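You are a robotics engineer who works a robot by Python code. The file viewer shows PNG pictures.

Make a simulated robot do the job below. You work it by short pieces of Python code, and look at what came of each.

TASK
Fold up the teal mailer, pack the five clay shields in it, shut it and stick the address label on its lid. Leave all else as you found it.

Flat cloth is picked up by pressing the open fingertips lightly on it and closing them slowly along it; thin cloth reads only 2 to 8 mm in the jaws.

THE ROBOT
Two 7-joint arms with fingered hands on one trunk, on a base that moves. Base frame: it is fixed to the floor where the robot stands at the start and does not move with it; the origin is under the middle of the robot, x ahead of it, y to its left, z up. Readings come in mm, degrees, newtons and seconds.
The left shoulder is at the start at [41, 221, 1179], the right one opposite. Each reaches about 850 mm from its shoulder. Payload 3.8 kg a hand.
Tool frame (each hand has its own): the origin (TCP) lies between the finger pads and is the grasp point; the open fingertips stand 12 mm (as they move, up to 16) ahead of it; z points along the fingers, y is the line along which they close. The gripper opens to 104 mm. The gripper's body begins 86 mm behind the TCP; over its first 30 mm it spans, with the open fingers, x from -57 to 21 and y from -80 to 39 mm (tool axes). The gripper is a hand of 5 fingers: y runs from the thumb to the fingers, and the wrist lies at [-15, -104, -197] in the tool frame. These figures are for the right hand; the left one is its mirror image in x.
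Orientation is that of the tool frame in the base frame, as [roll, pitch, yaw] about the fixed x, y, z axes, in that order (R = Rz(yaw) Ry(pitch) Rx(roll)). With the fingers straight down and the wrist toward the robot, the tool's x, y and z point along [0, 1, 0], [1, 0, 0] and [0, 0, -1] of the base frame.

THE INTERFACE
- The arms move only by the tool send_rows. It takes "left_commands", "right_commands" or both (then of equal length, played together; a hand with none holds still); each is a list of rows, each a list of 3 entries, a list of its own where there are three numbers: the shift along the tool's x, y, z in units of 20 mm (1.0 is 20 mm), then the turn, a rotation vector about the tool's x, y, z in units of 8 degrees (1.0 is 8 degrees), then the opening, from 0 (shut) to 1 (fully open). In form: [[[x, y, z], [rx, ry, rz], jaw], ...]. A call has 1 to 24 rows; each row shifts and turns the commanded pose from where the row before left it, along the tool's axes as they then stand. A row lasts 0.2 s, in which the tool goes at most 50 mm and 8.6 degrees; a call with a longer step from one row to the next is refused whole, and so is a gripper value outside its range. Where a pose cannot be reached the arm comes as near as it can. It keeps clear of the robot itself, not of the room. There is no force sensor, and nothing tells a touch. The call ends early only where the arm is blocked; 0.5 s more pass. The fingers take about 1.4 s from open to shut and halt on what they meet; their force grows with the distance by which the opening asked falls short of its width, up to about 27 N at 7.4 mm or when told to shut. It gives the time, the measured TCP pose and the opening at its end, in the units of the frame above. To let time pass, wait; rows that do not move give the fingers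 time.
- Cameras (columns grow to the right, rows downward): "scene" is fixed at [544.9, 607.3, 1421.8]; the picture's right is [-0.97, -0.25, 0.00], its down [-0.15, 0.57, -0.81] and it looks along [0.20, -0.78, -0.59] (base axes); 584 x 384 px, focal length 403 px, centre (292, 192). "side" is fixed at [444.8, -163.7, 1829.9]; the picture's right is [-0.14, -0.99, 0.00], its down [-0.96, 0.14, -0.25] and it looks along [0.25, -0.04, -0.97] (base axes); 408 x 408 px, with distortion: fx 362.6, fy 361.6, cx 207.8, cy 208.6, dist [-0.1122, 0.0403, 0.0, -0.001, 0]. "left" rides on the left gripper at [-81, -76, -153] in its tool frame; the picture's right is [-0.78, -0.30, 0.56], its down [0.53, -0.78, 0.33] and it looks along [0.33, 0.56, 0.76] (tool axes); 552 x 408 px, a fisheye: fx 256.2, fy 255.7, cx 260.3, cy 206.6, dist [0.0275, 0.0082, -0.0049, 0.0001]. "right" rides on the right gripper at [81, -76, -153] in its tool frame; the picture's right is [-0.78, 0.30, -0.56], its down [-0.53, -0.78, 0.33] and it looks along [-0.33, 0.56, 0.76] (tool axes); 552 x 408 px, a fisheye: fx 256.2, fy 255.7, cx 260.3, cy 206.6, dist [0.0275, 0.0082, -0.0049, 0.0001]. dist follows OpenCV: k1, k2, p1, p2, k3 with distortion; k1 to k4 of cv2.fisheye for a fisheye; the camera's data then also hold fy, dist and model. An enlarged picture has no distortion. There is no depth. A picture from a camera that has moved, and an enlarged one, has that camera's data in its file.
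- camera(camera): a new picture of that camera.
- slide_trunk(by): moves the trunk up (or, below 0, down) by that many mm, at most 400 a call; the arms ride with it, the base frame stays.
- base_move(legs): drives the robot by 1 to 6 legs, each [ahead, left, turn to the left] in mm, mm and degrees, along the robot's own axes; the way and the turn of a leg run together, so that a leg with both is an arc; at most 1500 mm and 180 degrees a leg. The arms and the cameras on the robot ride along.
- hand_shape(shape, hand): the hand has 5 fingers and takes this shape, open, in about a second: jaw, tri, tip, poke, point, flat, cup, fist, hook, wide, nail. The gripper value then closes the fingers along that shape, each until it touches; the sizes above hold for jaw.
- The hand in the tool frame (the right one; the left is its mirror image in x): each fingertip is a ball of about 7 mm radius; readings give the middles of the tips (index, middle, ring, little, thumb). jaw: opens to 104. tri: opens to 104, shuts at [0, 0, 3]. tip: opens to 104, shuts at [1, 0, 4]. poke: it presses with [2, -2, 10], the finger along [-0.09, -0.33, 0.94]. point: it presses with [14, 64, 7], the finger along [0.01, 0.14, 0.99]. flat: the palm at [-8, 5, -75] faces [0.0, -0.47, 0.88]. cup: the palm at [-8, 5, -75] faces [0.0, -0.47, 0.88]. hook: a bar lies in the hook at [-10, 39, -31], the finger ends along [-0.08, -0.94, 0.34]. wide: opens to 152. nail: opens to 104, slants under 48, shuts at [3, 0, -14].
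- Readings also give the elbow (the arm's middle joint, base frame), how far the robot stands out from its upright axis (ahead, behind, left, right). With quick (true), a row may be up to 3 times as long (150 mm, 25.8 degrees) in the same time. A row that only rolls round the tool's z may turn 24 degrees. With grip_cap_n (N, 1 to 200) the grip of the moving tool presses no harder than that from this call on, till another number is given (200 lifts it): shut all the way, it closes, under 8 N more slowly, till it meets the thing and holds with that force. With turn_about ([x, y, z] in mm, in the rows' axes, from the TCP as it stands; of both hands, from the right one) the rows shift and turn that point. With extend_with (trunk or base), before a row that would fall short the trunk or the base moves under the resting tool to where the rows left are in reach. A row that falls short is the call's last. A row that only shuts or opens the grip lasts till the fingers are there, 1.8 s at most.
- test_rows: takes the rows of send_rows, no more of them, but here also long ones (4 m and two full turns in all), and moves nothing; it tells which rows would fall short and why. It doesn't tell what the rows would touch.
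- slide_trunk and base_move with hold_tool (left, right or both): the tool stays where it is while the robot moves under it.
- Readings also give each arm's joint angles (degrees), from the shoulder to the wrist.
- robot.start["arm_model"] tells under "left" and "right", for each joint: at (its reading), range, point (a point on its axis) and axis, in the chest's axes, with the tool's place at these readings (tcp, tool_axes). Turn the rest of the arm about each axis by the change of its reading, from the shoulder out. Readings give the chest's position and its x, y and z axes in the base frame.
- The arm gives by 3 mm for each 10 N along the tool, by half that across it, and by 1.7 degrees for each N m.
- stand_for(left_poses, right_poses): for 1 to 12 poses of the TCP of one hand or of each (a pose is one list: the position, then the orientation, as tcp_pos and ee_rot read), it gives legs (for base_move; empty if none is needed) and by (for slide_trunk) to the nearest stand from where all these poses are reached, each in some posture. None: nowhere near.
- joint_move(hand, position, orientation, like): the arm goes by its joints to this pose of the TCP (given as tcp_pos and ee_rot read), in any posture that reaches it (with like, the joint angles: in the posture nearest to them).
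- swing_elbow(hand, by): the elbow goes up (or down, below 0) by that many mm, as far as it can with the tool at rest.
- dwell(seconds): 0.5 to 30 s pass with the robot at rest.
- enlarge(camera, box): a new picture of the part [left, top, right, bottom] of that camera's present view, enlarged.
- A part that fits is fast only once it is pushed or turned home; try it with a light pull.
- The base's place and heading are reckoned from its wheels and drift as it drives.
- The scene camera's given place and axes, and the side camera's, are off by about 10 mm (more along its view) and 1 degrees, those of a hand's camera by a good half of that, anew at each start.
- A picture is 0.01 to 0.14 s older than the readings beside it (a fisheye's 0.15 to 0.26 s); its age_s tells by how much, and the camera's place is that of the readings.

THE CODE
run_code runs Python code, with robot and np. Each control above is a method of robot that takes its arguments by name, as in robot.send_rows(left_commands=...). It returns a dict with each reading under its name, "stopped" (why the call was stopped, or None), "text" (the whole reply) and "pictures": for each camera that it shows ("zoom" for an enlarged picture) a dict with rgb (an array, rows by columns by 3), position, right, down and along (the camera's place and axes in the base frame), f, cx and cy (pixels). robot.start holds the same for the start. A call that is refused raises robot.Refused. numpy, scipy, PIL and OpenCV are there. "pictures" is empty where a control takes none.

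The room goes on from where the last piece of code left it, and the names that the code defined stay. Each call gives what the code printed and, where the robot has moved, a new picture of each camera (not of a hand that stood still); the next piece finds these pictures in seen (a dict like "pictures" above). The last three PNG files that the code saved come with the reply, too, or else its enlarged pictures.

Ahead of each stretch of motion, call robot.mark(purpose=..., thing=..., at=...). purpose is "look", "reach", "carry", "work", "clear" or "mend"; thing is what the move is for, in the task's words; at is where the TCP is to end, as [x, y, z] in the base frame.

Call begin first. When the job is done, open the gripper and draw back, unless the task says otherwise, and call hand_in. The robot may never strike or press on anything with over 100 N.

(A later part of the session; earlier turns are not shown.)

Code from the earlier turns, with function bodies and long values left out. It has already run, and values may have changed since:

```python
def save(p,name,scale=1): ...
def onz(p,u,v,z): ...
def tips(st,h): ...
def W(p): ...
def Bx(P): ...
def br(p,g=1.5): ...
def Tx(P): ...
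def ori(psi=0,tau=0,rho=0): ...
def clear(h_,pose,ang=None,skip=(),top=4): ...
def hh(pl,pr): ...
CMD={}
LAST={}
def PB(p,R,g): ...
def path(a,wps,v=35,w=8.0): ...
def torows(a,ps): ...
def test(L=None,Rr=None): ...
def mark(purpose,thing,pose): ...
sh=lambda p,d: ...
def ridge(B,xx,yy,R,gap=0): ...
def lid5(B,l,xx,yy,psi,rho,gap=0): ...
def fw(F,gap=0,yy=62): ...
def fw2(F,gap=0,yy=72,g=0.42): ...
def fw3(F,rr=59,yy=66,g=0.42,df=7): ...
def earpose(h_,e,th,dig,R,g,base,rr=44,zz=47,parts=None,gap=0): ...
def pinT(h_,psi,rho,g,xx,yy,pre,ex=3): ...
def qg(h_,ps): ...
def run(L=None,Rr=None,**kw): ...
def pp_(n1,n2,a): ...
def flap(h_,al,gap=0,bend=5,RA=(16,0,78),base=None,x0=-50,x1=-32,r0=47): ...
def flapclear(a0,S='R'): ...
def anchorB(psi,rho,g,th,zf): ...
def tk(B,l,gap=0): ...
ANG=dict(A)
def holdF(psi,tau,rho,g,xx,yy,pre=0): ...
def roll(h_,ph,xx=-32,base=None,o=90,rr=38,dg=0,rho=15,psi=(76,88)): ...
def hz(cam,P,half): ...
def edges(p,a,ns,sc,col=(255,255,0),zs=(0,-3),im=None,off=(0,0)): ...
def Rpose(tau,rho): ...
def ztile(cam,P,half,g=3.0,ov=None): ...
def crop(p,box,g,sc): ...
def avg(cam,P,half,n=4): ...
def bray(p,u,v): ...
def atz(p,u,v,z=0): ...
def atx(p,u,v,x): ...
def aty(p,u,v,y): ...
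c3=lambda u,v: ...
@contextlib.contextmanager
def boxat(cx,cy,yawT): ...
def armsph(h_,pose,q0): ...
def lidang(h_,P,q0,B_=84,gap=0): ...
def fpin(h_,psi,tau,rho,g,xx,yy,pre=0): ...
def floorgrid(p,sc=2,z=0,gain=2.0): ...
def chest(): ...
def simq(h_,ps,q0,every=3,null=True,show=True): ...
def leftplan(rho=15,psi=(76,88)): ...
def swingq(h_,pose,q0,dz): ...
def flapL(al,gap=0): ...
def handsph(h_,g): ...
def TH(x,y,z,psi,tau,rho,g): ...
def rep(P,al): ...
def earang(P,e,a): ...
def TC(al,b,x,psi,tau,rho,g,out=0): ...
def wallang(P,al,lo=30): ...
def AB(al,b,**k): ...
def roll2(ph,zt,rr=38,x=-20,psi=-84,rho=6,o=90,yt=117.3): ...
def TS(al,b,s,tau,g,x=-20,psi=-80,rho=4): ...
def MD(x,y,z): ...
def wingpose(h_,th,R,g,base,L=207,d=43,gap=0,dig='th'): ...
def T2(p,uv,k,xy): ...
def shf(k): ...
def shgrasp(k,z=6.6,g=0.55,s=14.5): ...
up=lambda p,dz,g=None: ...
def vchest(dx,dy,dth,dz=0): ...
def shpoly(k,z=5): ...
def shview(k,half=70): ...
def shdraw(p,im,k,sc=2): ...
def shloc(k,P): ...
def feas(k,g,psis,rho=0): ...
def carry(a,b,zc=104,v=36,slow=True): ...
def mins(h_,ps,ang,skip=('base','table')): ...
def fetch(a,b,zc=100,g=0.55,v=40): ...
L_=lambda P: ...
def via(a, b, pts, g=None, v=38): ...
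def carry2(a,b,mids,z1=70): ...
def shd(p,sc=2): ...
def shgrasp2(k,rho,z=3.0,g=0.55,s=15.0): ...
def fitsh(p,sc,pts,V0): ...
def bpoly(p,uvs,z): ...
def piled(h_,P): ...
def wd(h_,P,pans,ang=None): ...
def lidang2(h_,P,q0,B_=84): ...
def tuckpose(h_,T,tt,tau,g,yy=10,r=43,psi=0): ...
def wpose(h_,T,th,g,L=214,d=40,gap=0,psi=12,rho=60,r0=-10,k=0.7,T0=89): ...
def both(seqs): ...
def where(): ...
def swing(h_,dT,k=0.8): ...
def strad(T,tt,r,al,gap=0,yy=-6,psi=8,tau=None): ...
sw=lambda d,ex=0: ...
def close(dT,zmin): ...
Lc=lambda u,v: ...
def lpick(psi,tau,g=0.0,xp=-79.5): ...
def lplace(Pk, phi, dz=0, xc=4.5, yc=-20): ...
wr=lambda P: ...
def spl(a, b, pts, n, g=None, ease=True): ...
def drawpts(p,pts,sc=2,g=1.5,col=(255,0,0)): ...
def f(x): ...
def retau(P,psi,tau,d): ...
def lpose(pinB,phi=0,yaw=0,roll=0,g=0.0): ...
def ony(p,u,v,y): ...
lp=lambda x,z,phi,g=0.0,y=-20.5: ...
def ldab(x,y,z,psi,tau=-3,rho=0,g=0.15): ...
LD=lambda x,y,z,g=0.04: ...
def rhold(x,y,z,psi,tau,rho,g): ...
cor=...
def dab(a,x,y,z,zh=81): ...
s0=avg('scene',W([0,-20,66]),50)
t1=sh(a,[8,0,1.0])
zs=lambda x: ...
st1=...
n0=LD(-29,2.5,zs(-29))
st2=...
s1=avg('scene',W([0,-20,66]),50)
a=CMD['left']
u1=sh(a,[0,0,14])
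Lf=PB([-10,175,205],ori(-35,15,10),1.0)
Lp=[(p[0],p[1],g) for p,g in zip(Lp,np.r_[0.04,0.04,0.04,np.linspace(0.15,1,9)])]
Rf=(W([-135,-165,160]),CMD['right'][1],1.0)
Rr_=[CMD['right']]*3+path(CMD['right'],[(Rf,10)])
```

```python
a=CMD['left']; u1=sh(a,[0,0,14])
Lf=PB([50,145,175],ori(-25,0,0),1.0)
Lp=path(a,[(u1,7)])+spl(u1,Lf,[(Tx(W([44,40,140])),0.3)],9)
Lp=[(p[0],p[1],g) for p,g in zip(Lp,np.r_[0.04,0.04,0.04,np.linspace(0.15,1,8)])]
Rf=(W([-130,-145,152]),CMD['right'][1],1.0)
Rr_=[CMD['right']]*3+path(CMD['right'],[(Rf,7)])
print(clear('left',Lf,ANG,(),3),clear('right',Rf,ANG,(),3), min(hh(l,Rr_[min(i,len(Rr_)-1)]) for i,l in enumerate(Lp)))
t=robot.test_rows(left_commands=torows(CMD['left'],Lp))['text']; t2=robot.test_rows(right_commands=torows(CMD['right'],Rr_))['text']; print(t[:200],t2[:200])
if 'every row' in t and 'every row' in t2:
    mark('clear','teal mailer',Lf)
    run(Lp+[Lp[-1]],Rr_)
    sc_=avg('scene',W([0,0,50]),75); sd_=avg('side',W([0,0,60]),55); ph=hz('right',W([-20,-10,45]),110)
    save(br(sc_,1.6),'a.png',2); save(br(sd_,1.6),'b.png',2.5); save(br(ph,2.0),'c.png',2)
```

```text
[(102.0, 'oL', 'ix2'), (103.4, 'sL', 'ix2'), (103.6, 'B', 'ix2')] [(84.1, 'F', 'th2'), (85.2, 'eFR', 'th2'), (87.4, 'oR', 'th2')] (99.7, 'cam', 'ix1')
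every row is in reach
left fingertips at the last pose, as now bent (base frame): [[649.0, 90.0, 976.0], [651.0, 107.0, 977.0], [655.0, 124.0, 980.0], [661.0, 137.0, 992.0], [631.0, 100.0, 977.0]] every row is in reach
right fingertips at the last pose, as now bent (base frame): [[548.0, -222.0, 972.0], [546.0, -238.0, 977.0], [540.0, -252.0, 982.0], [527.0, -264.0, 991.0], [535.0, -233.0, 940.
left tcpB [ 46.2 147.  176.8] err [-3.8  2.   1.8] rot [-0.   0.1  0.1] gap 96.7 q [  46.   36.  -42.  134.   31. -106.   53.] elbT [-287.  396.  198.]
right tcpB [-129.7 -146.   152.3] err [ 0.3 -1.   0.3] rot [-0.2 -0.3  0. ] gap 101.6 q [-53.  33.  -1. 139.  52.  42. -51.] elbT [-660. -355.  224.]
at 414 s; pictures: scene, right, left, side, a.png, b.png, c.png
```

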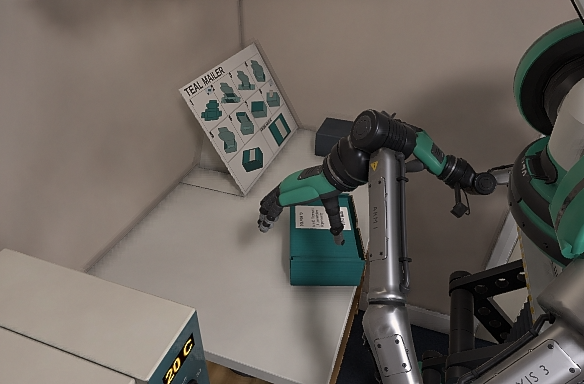

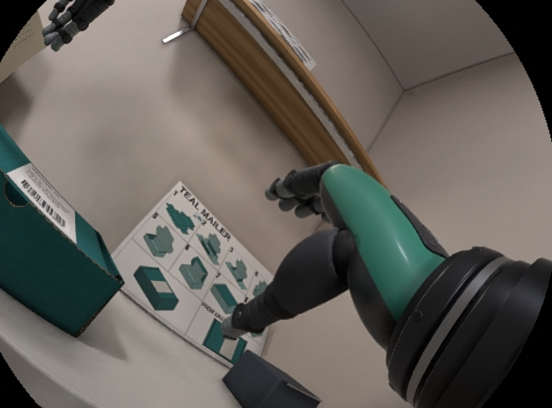

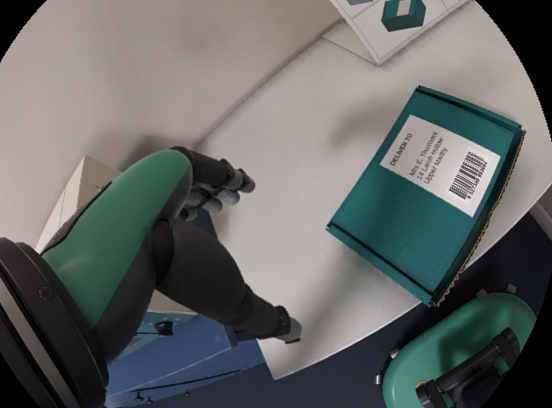

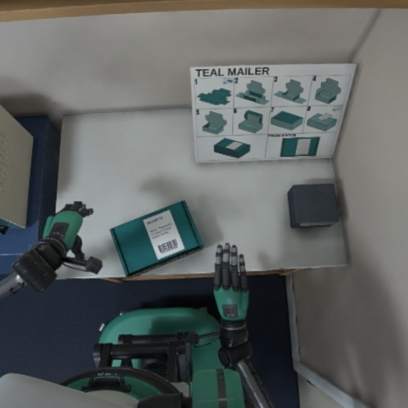

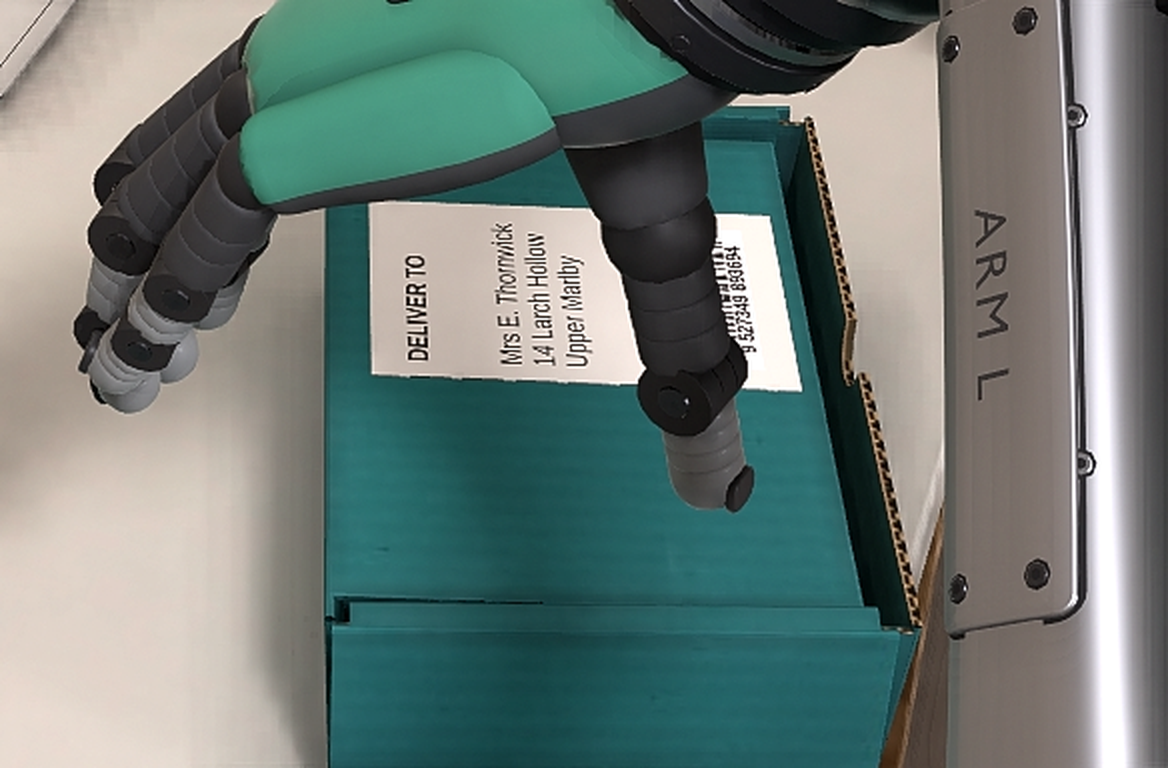

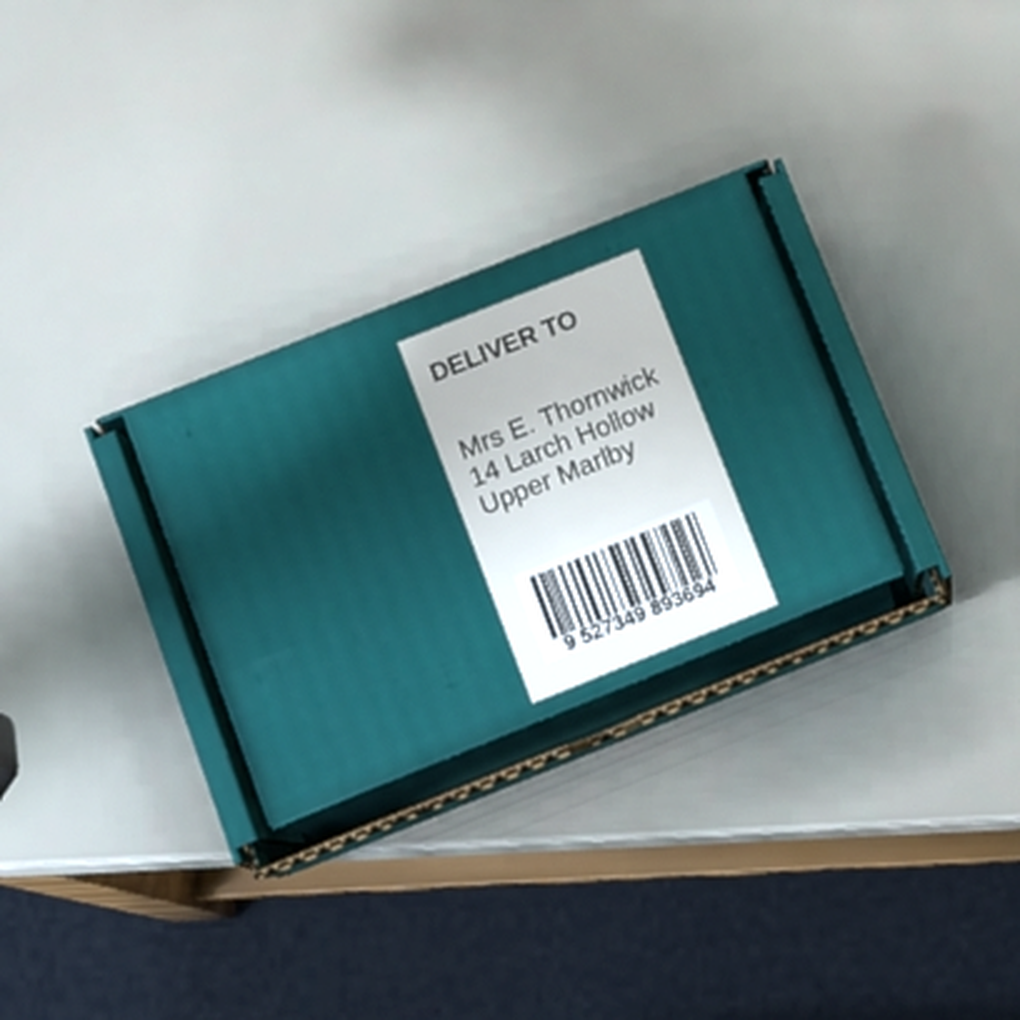

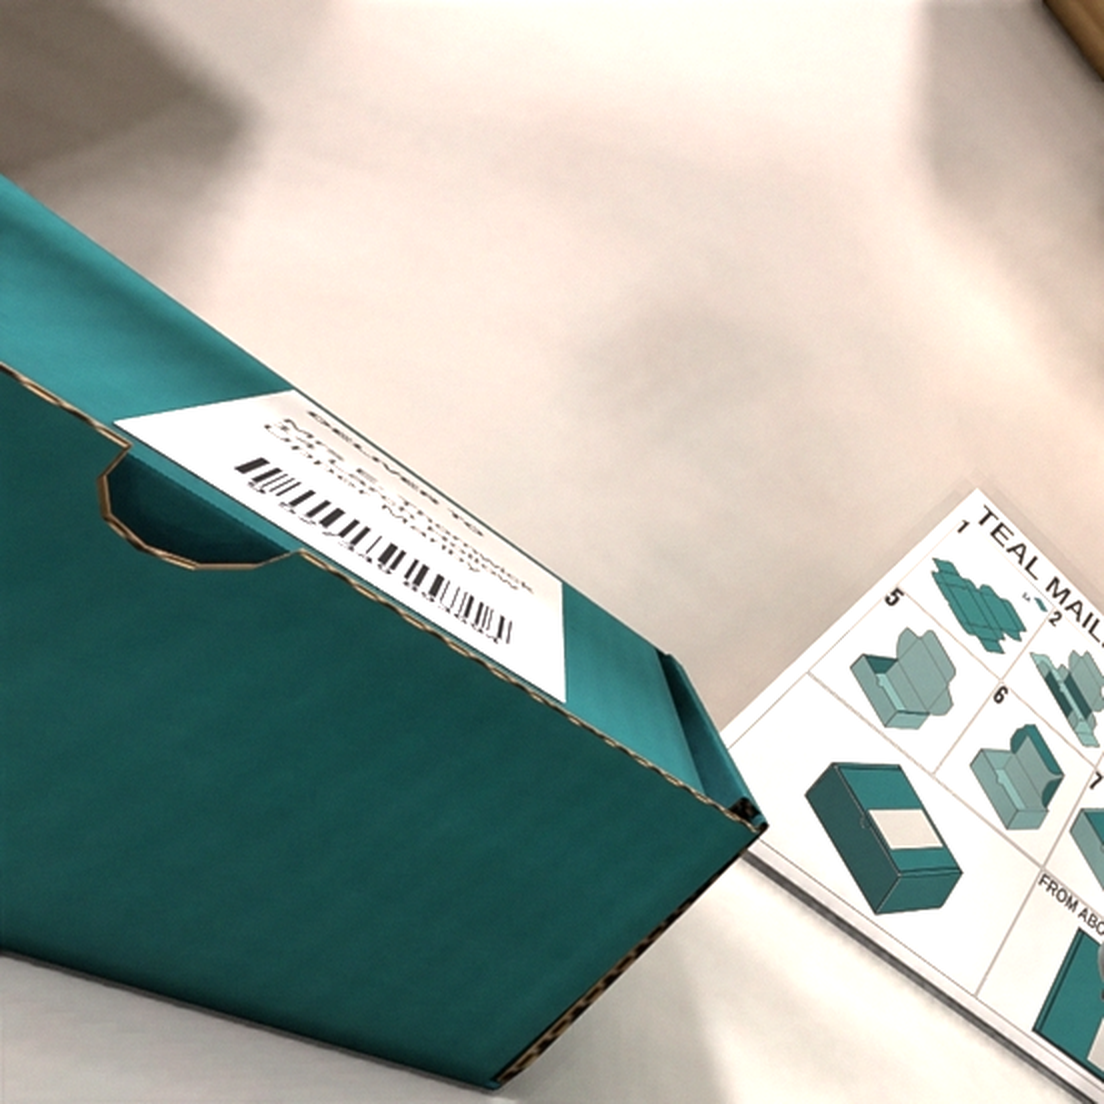

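```python
P0=robot.start['pictures']
for c,n in (('scene','a.png'),('side','b.png')):
    now=robot.camera(camera=c)['pictures'][c]['rgb']; save(np.hstack([P0[c]['rgb'],now]),n,1.5)
z=W([0,0,65])[2]
print('label',np.round([Bx(onz(sd_,u/2.5,v/2.5,z)) for u,v in ((397,343),(638,250),(778,604),(532,703))],1))
print('lid',np.round([Bx(onz(sd_,u/2.5,v/2.5,z)) for u,v in ((124,412),(745,171),(901,574),(271,826))],1))
pl=hz('left',W([0,0,60]),115); save(br(pl,1.4),'c.png',2)
```

```text
label [[ 59.6  17.   65. ]
 [ 59.8 -59.4  65. ]
 [-55.1 -60.3  65. ]
 [-55.6  15.9  65. ]]
lid [[ 69.8  98.7  65. ]
 [ 70.9 -97.8  65. ]
 [-60.3 -96.8  65. ]
 [-60.9  97.2  65. ]]
at 417 s; pictures: a.png, b.png, c.png
```

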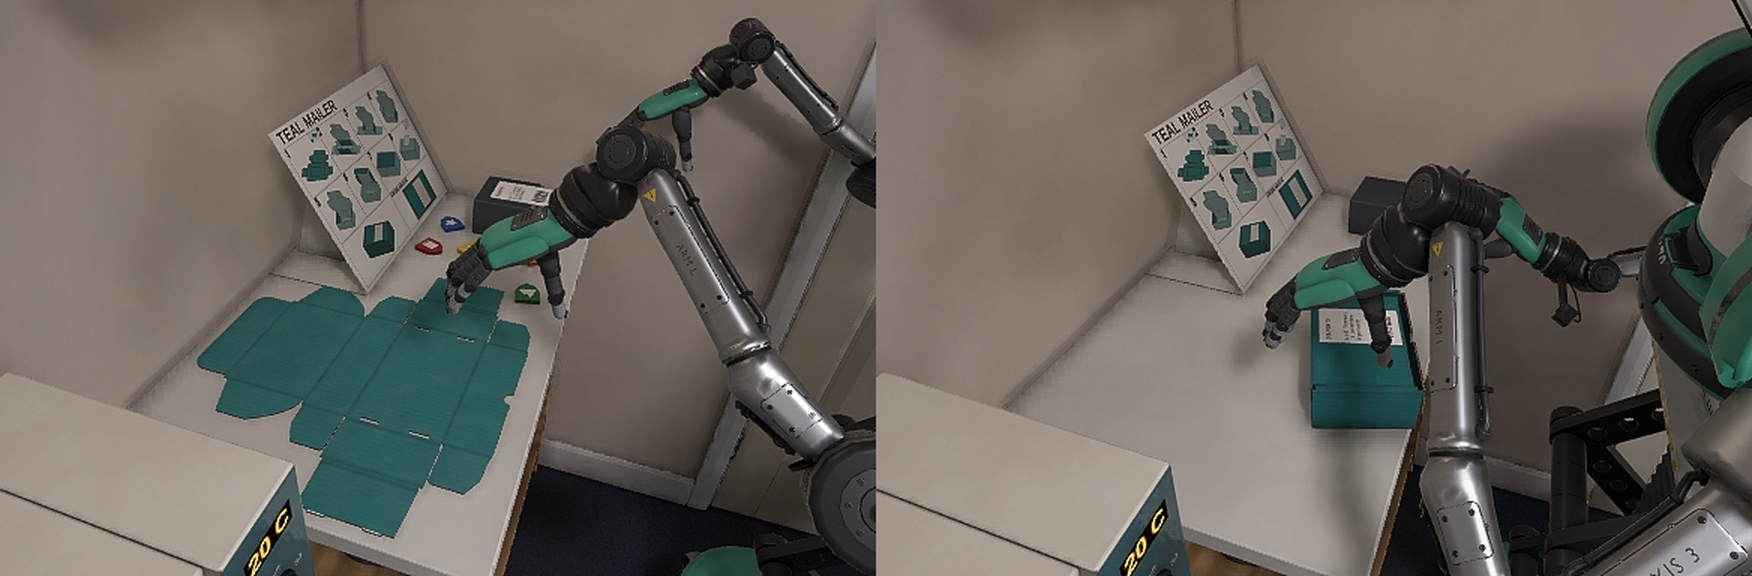

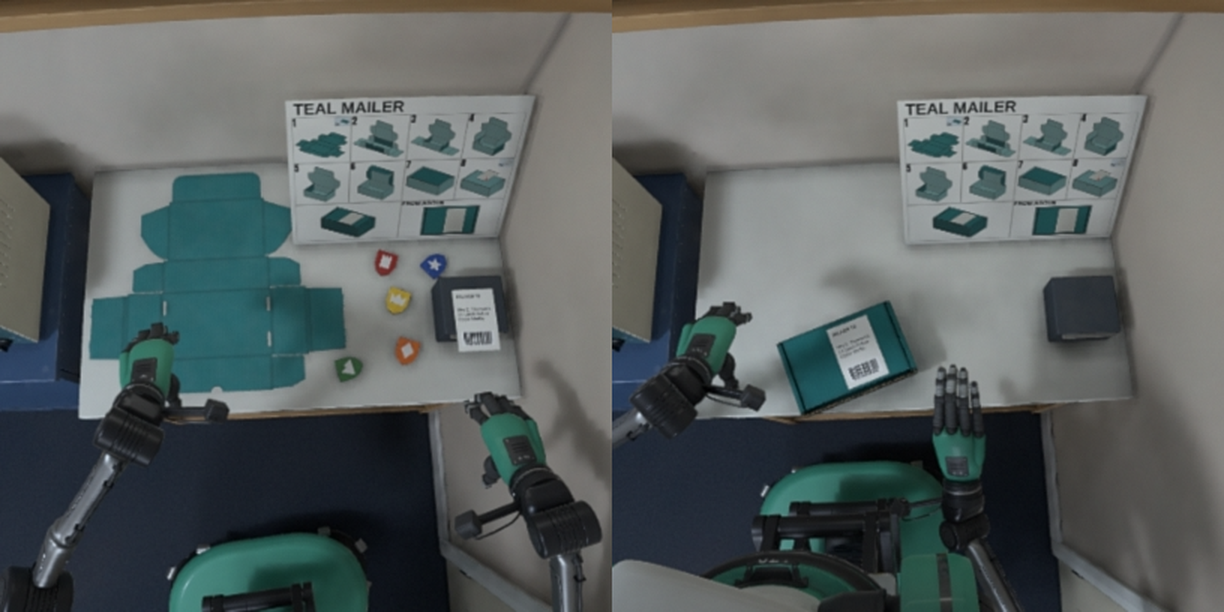

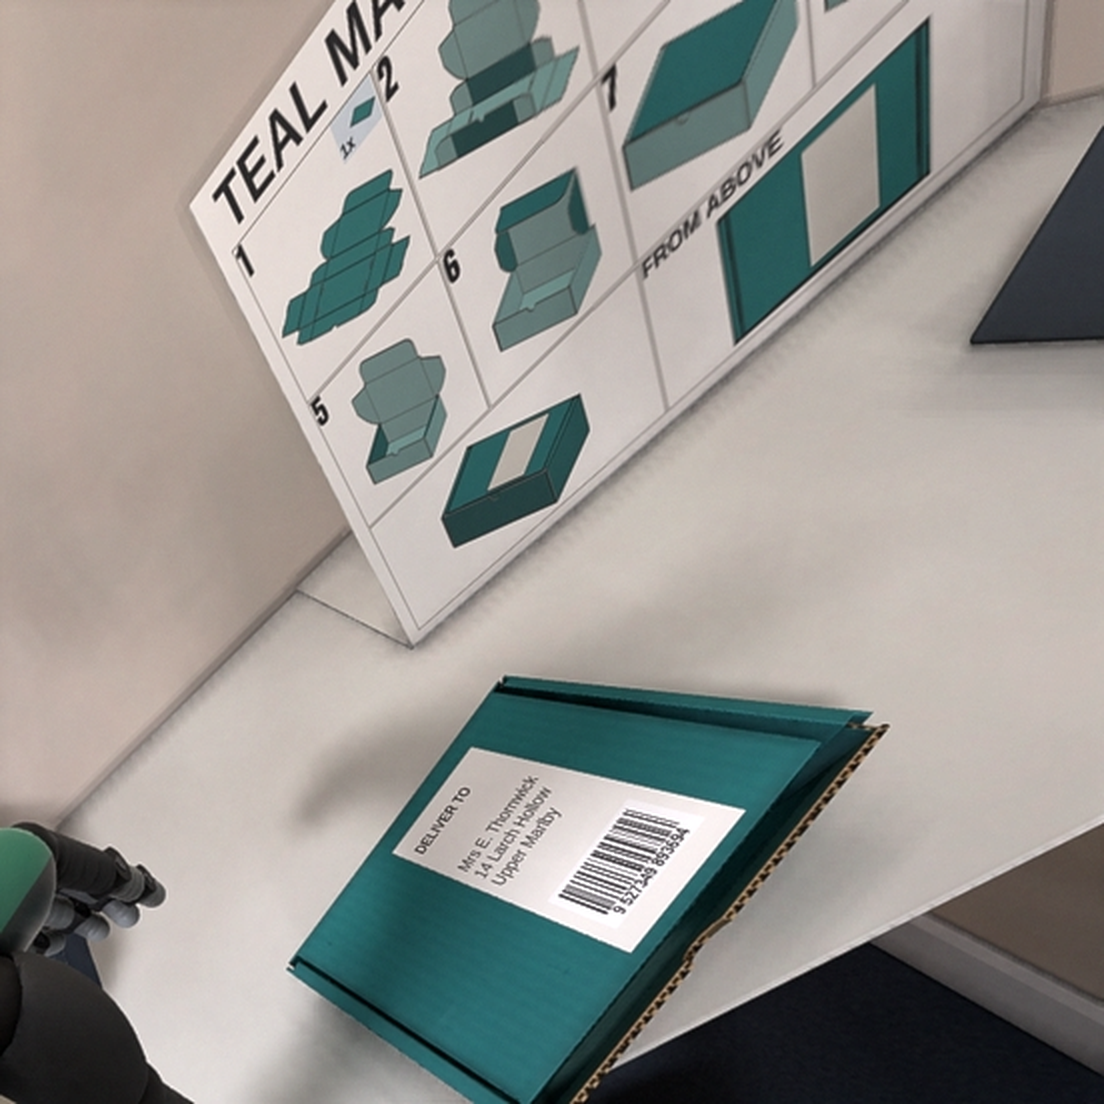

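Request:
hand_in()

```text
Handed in.
```

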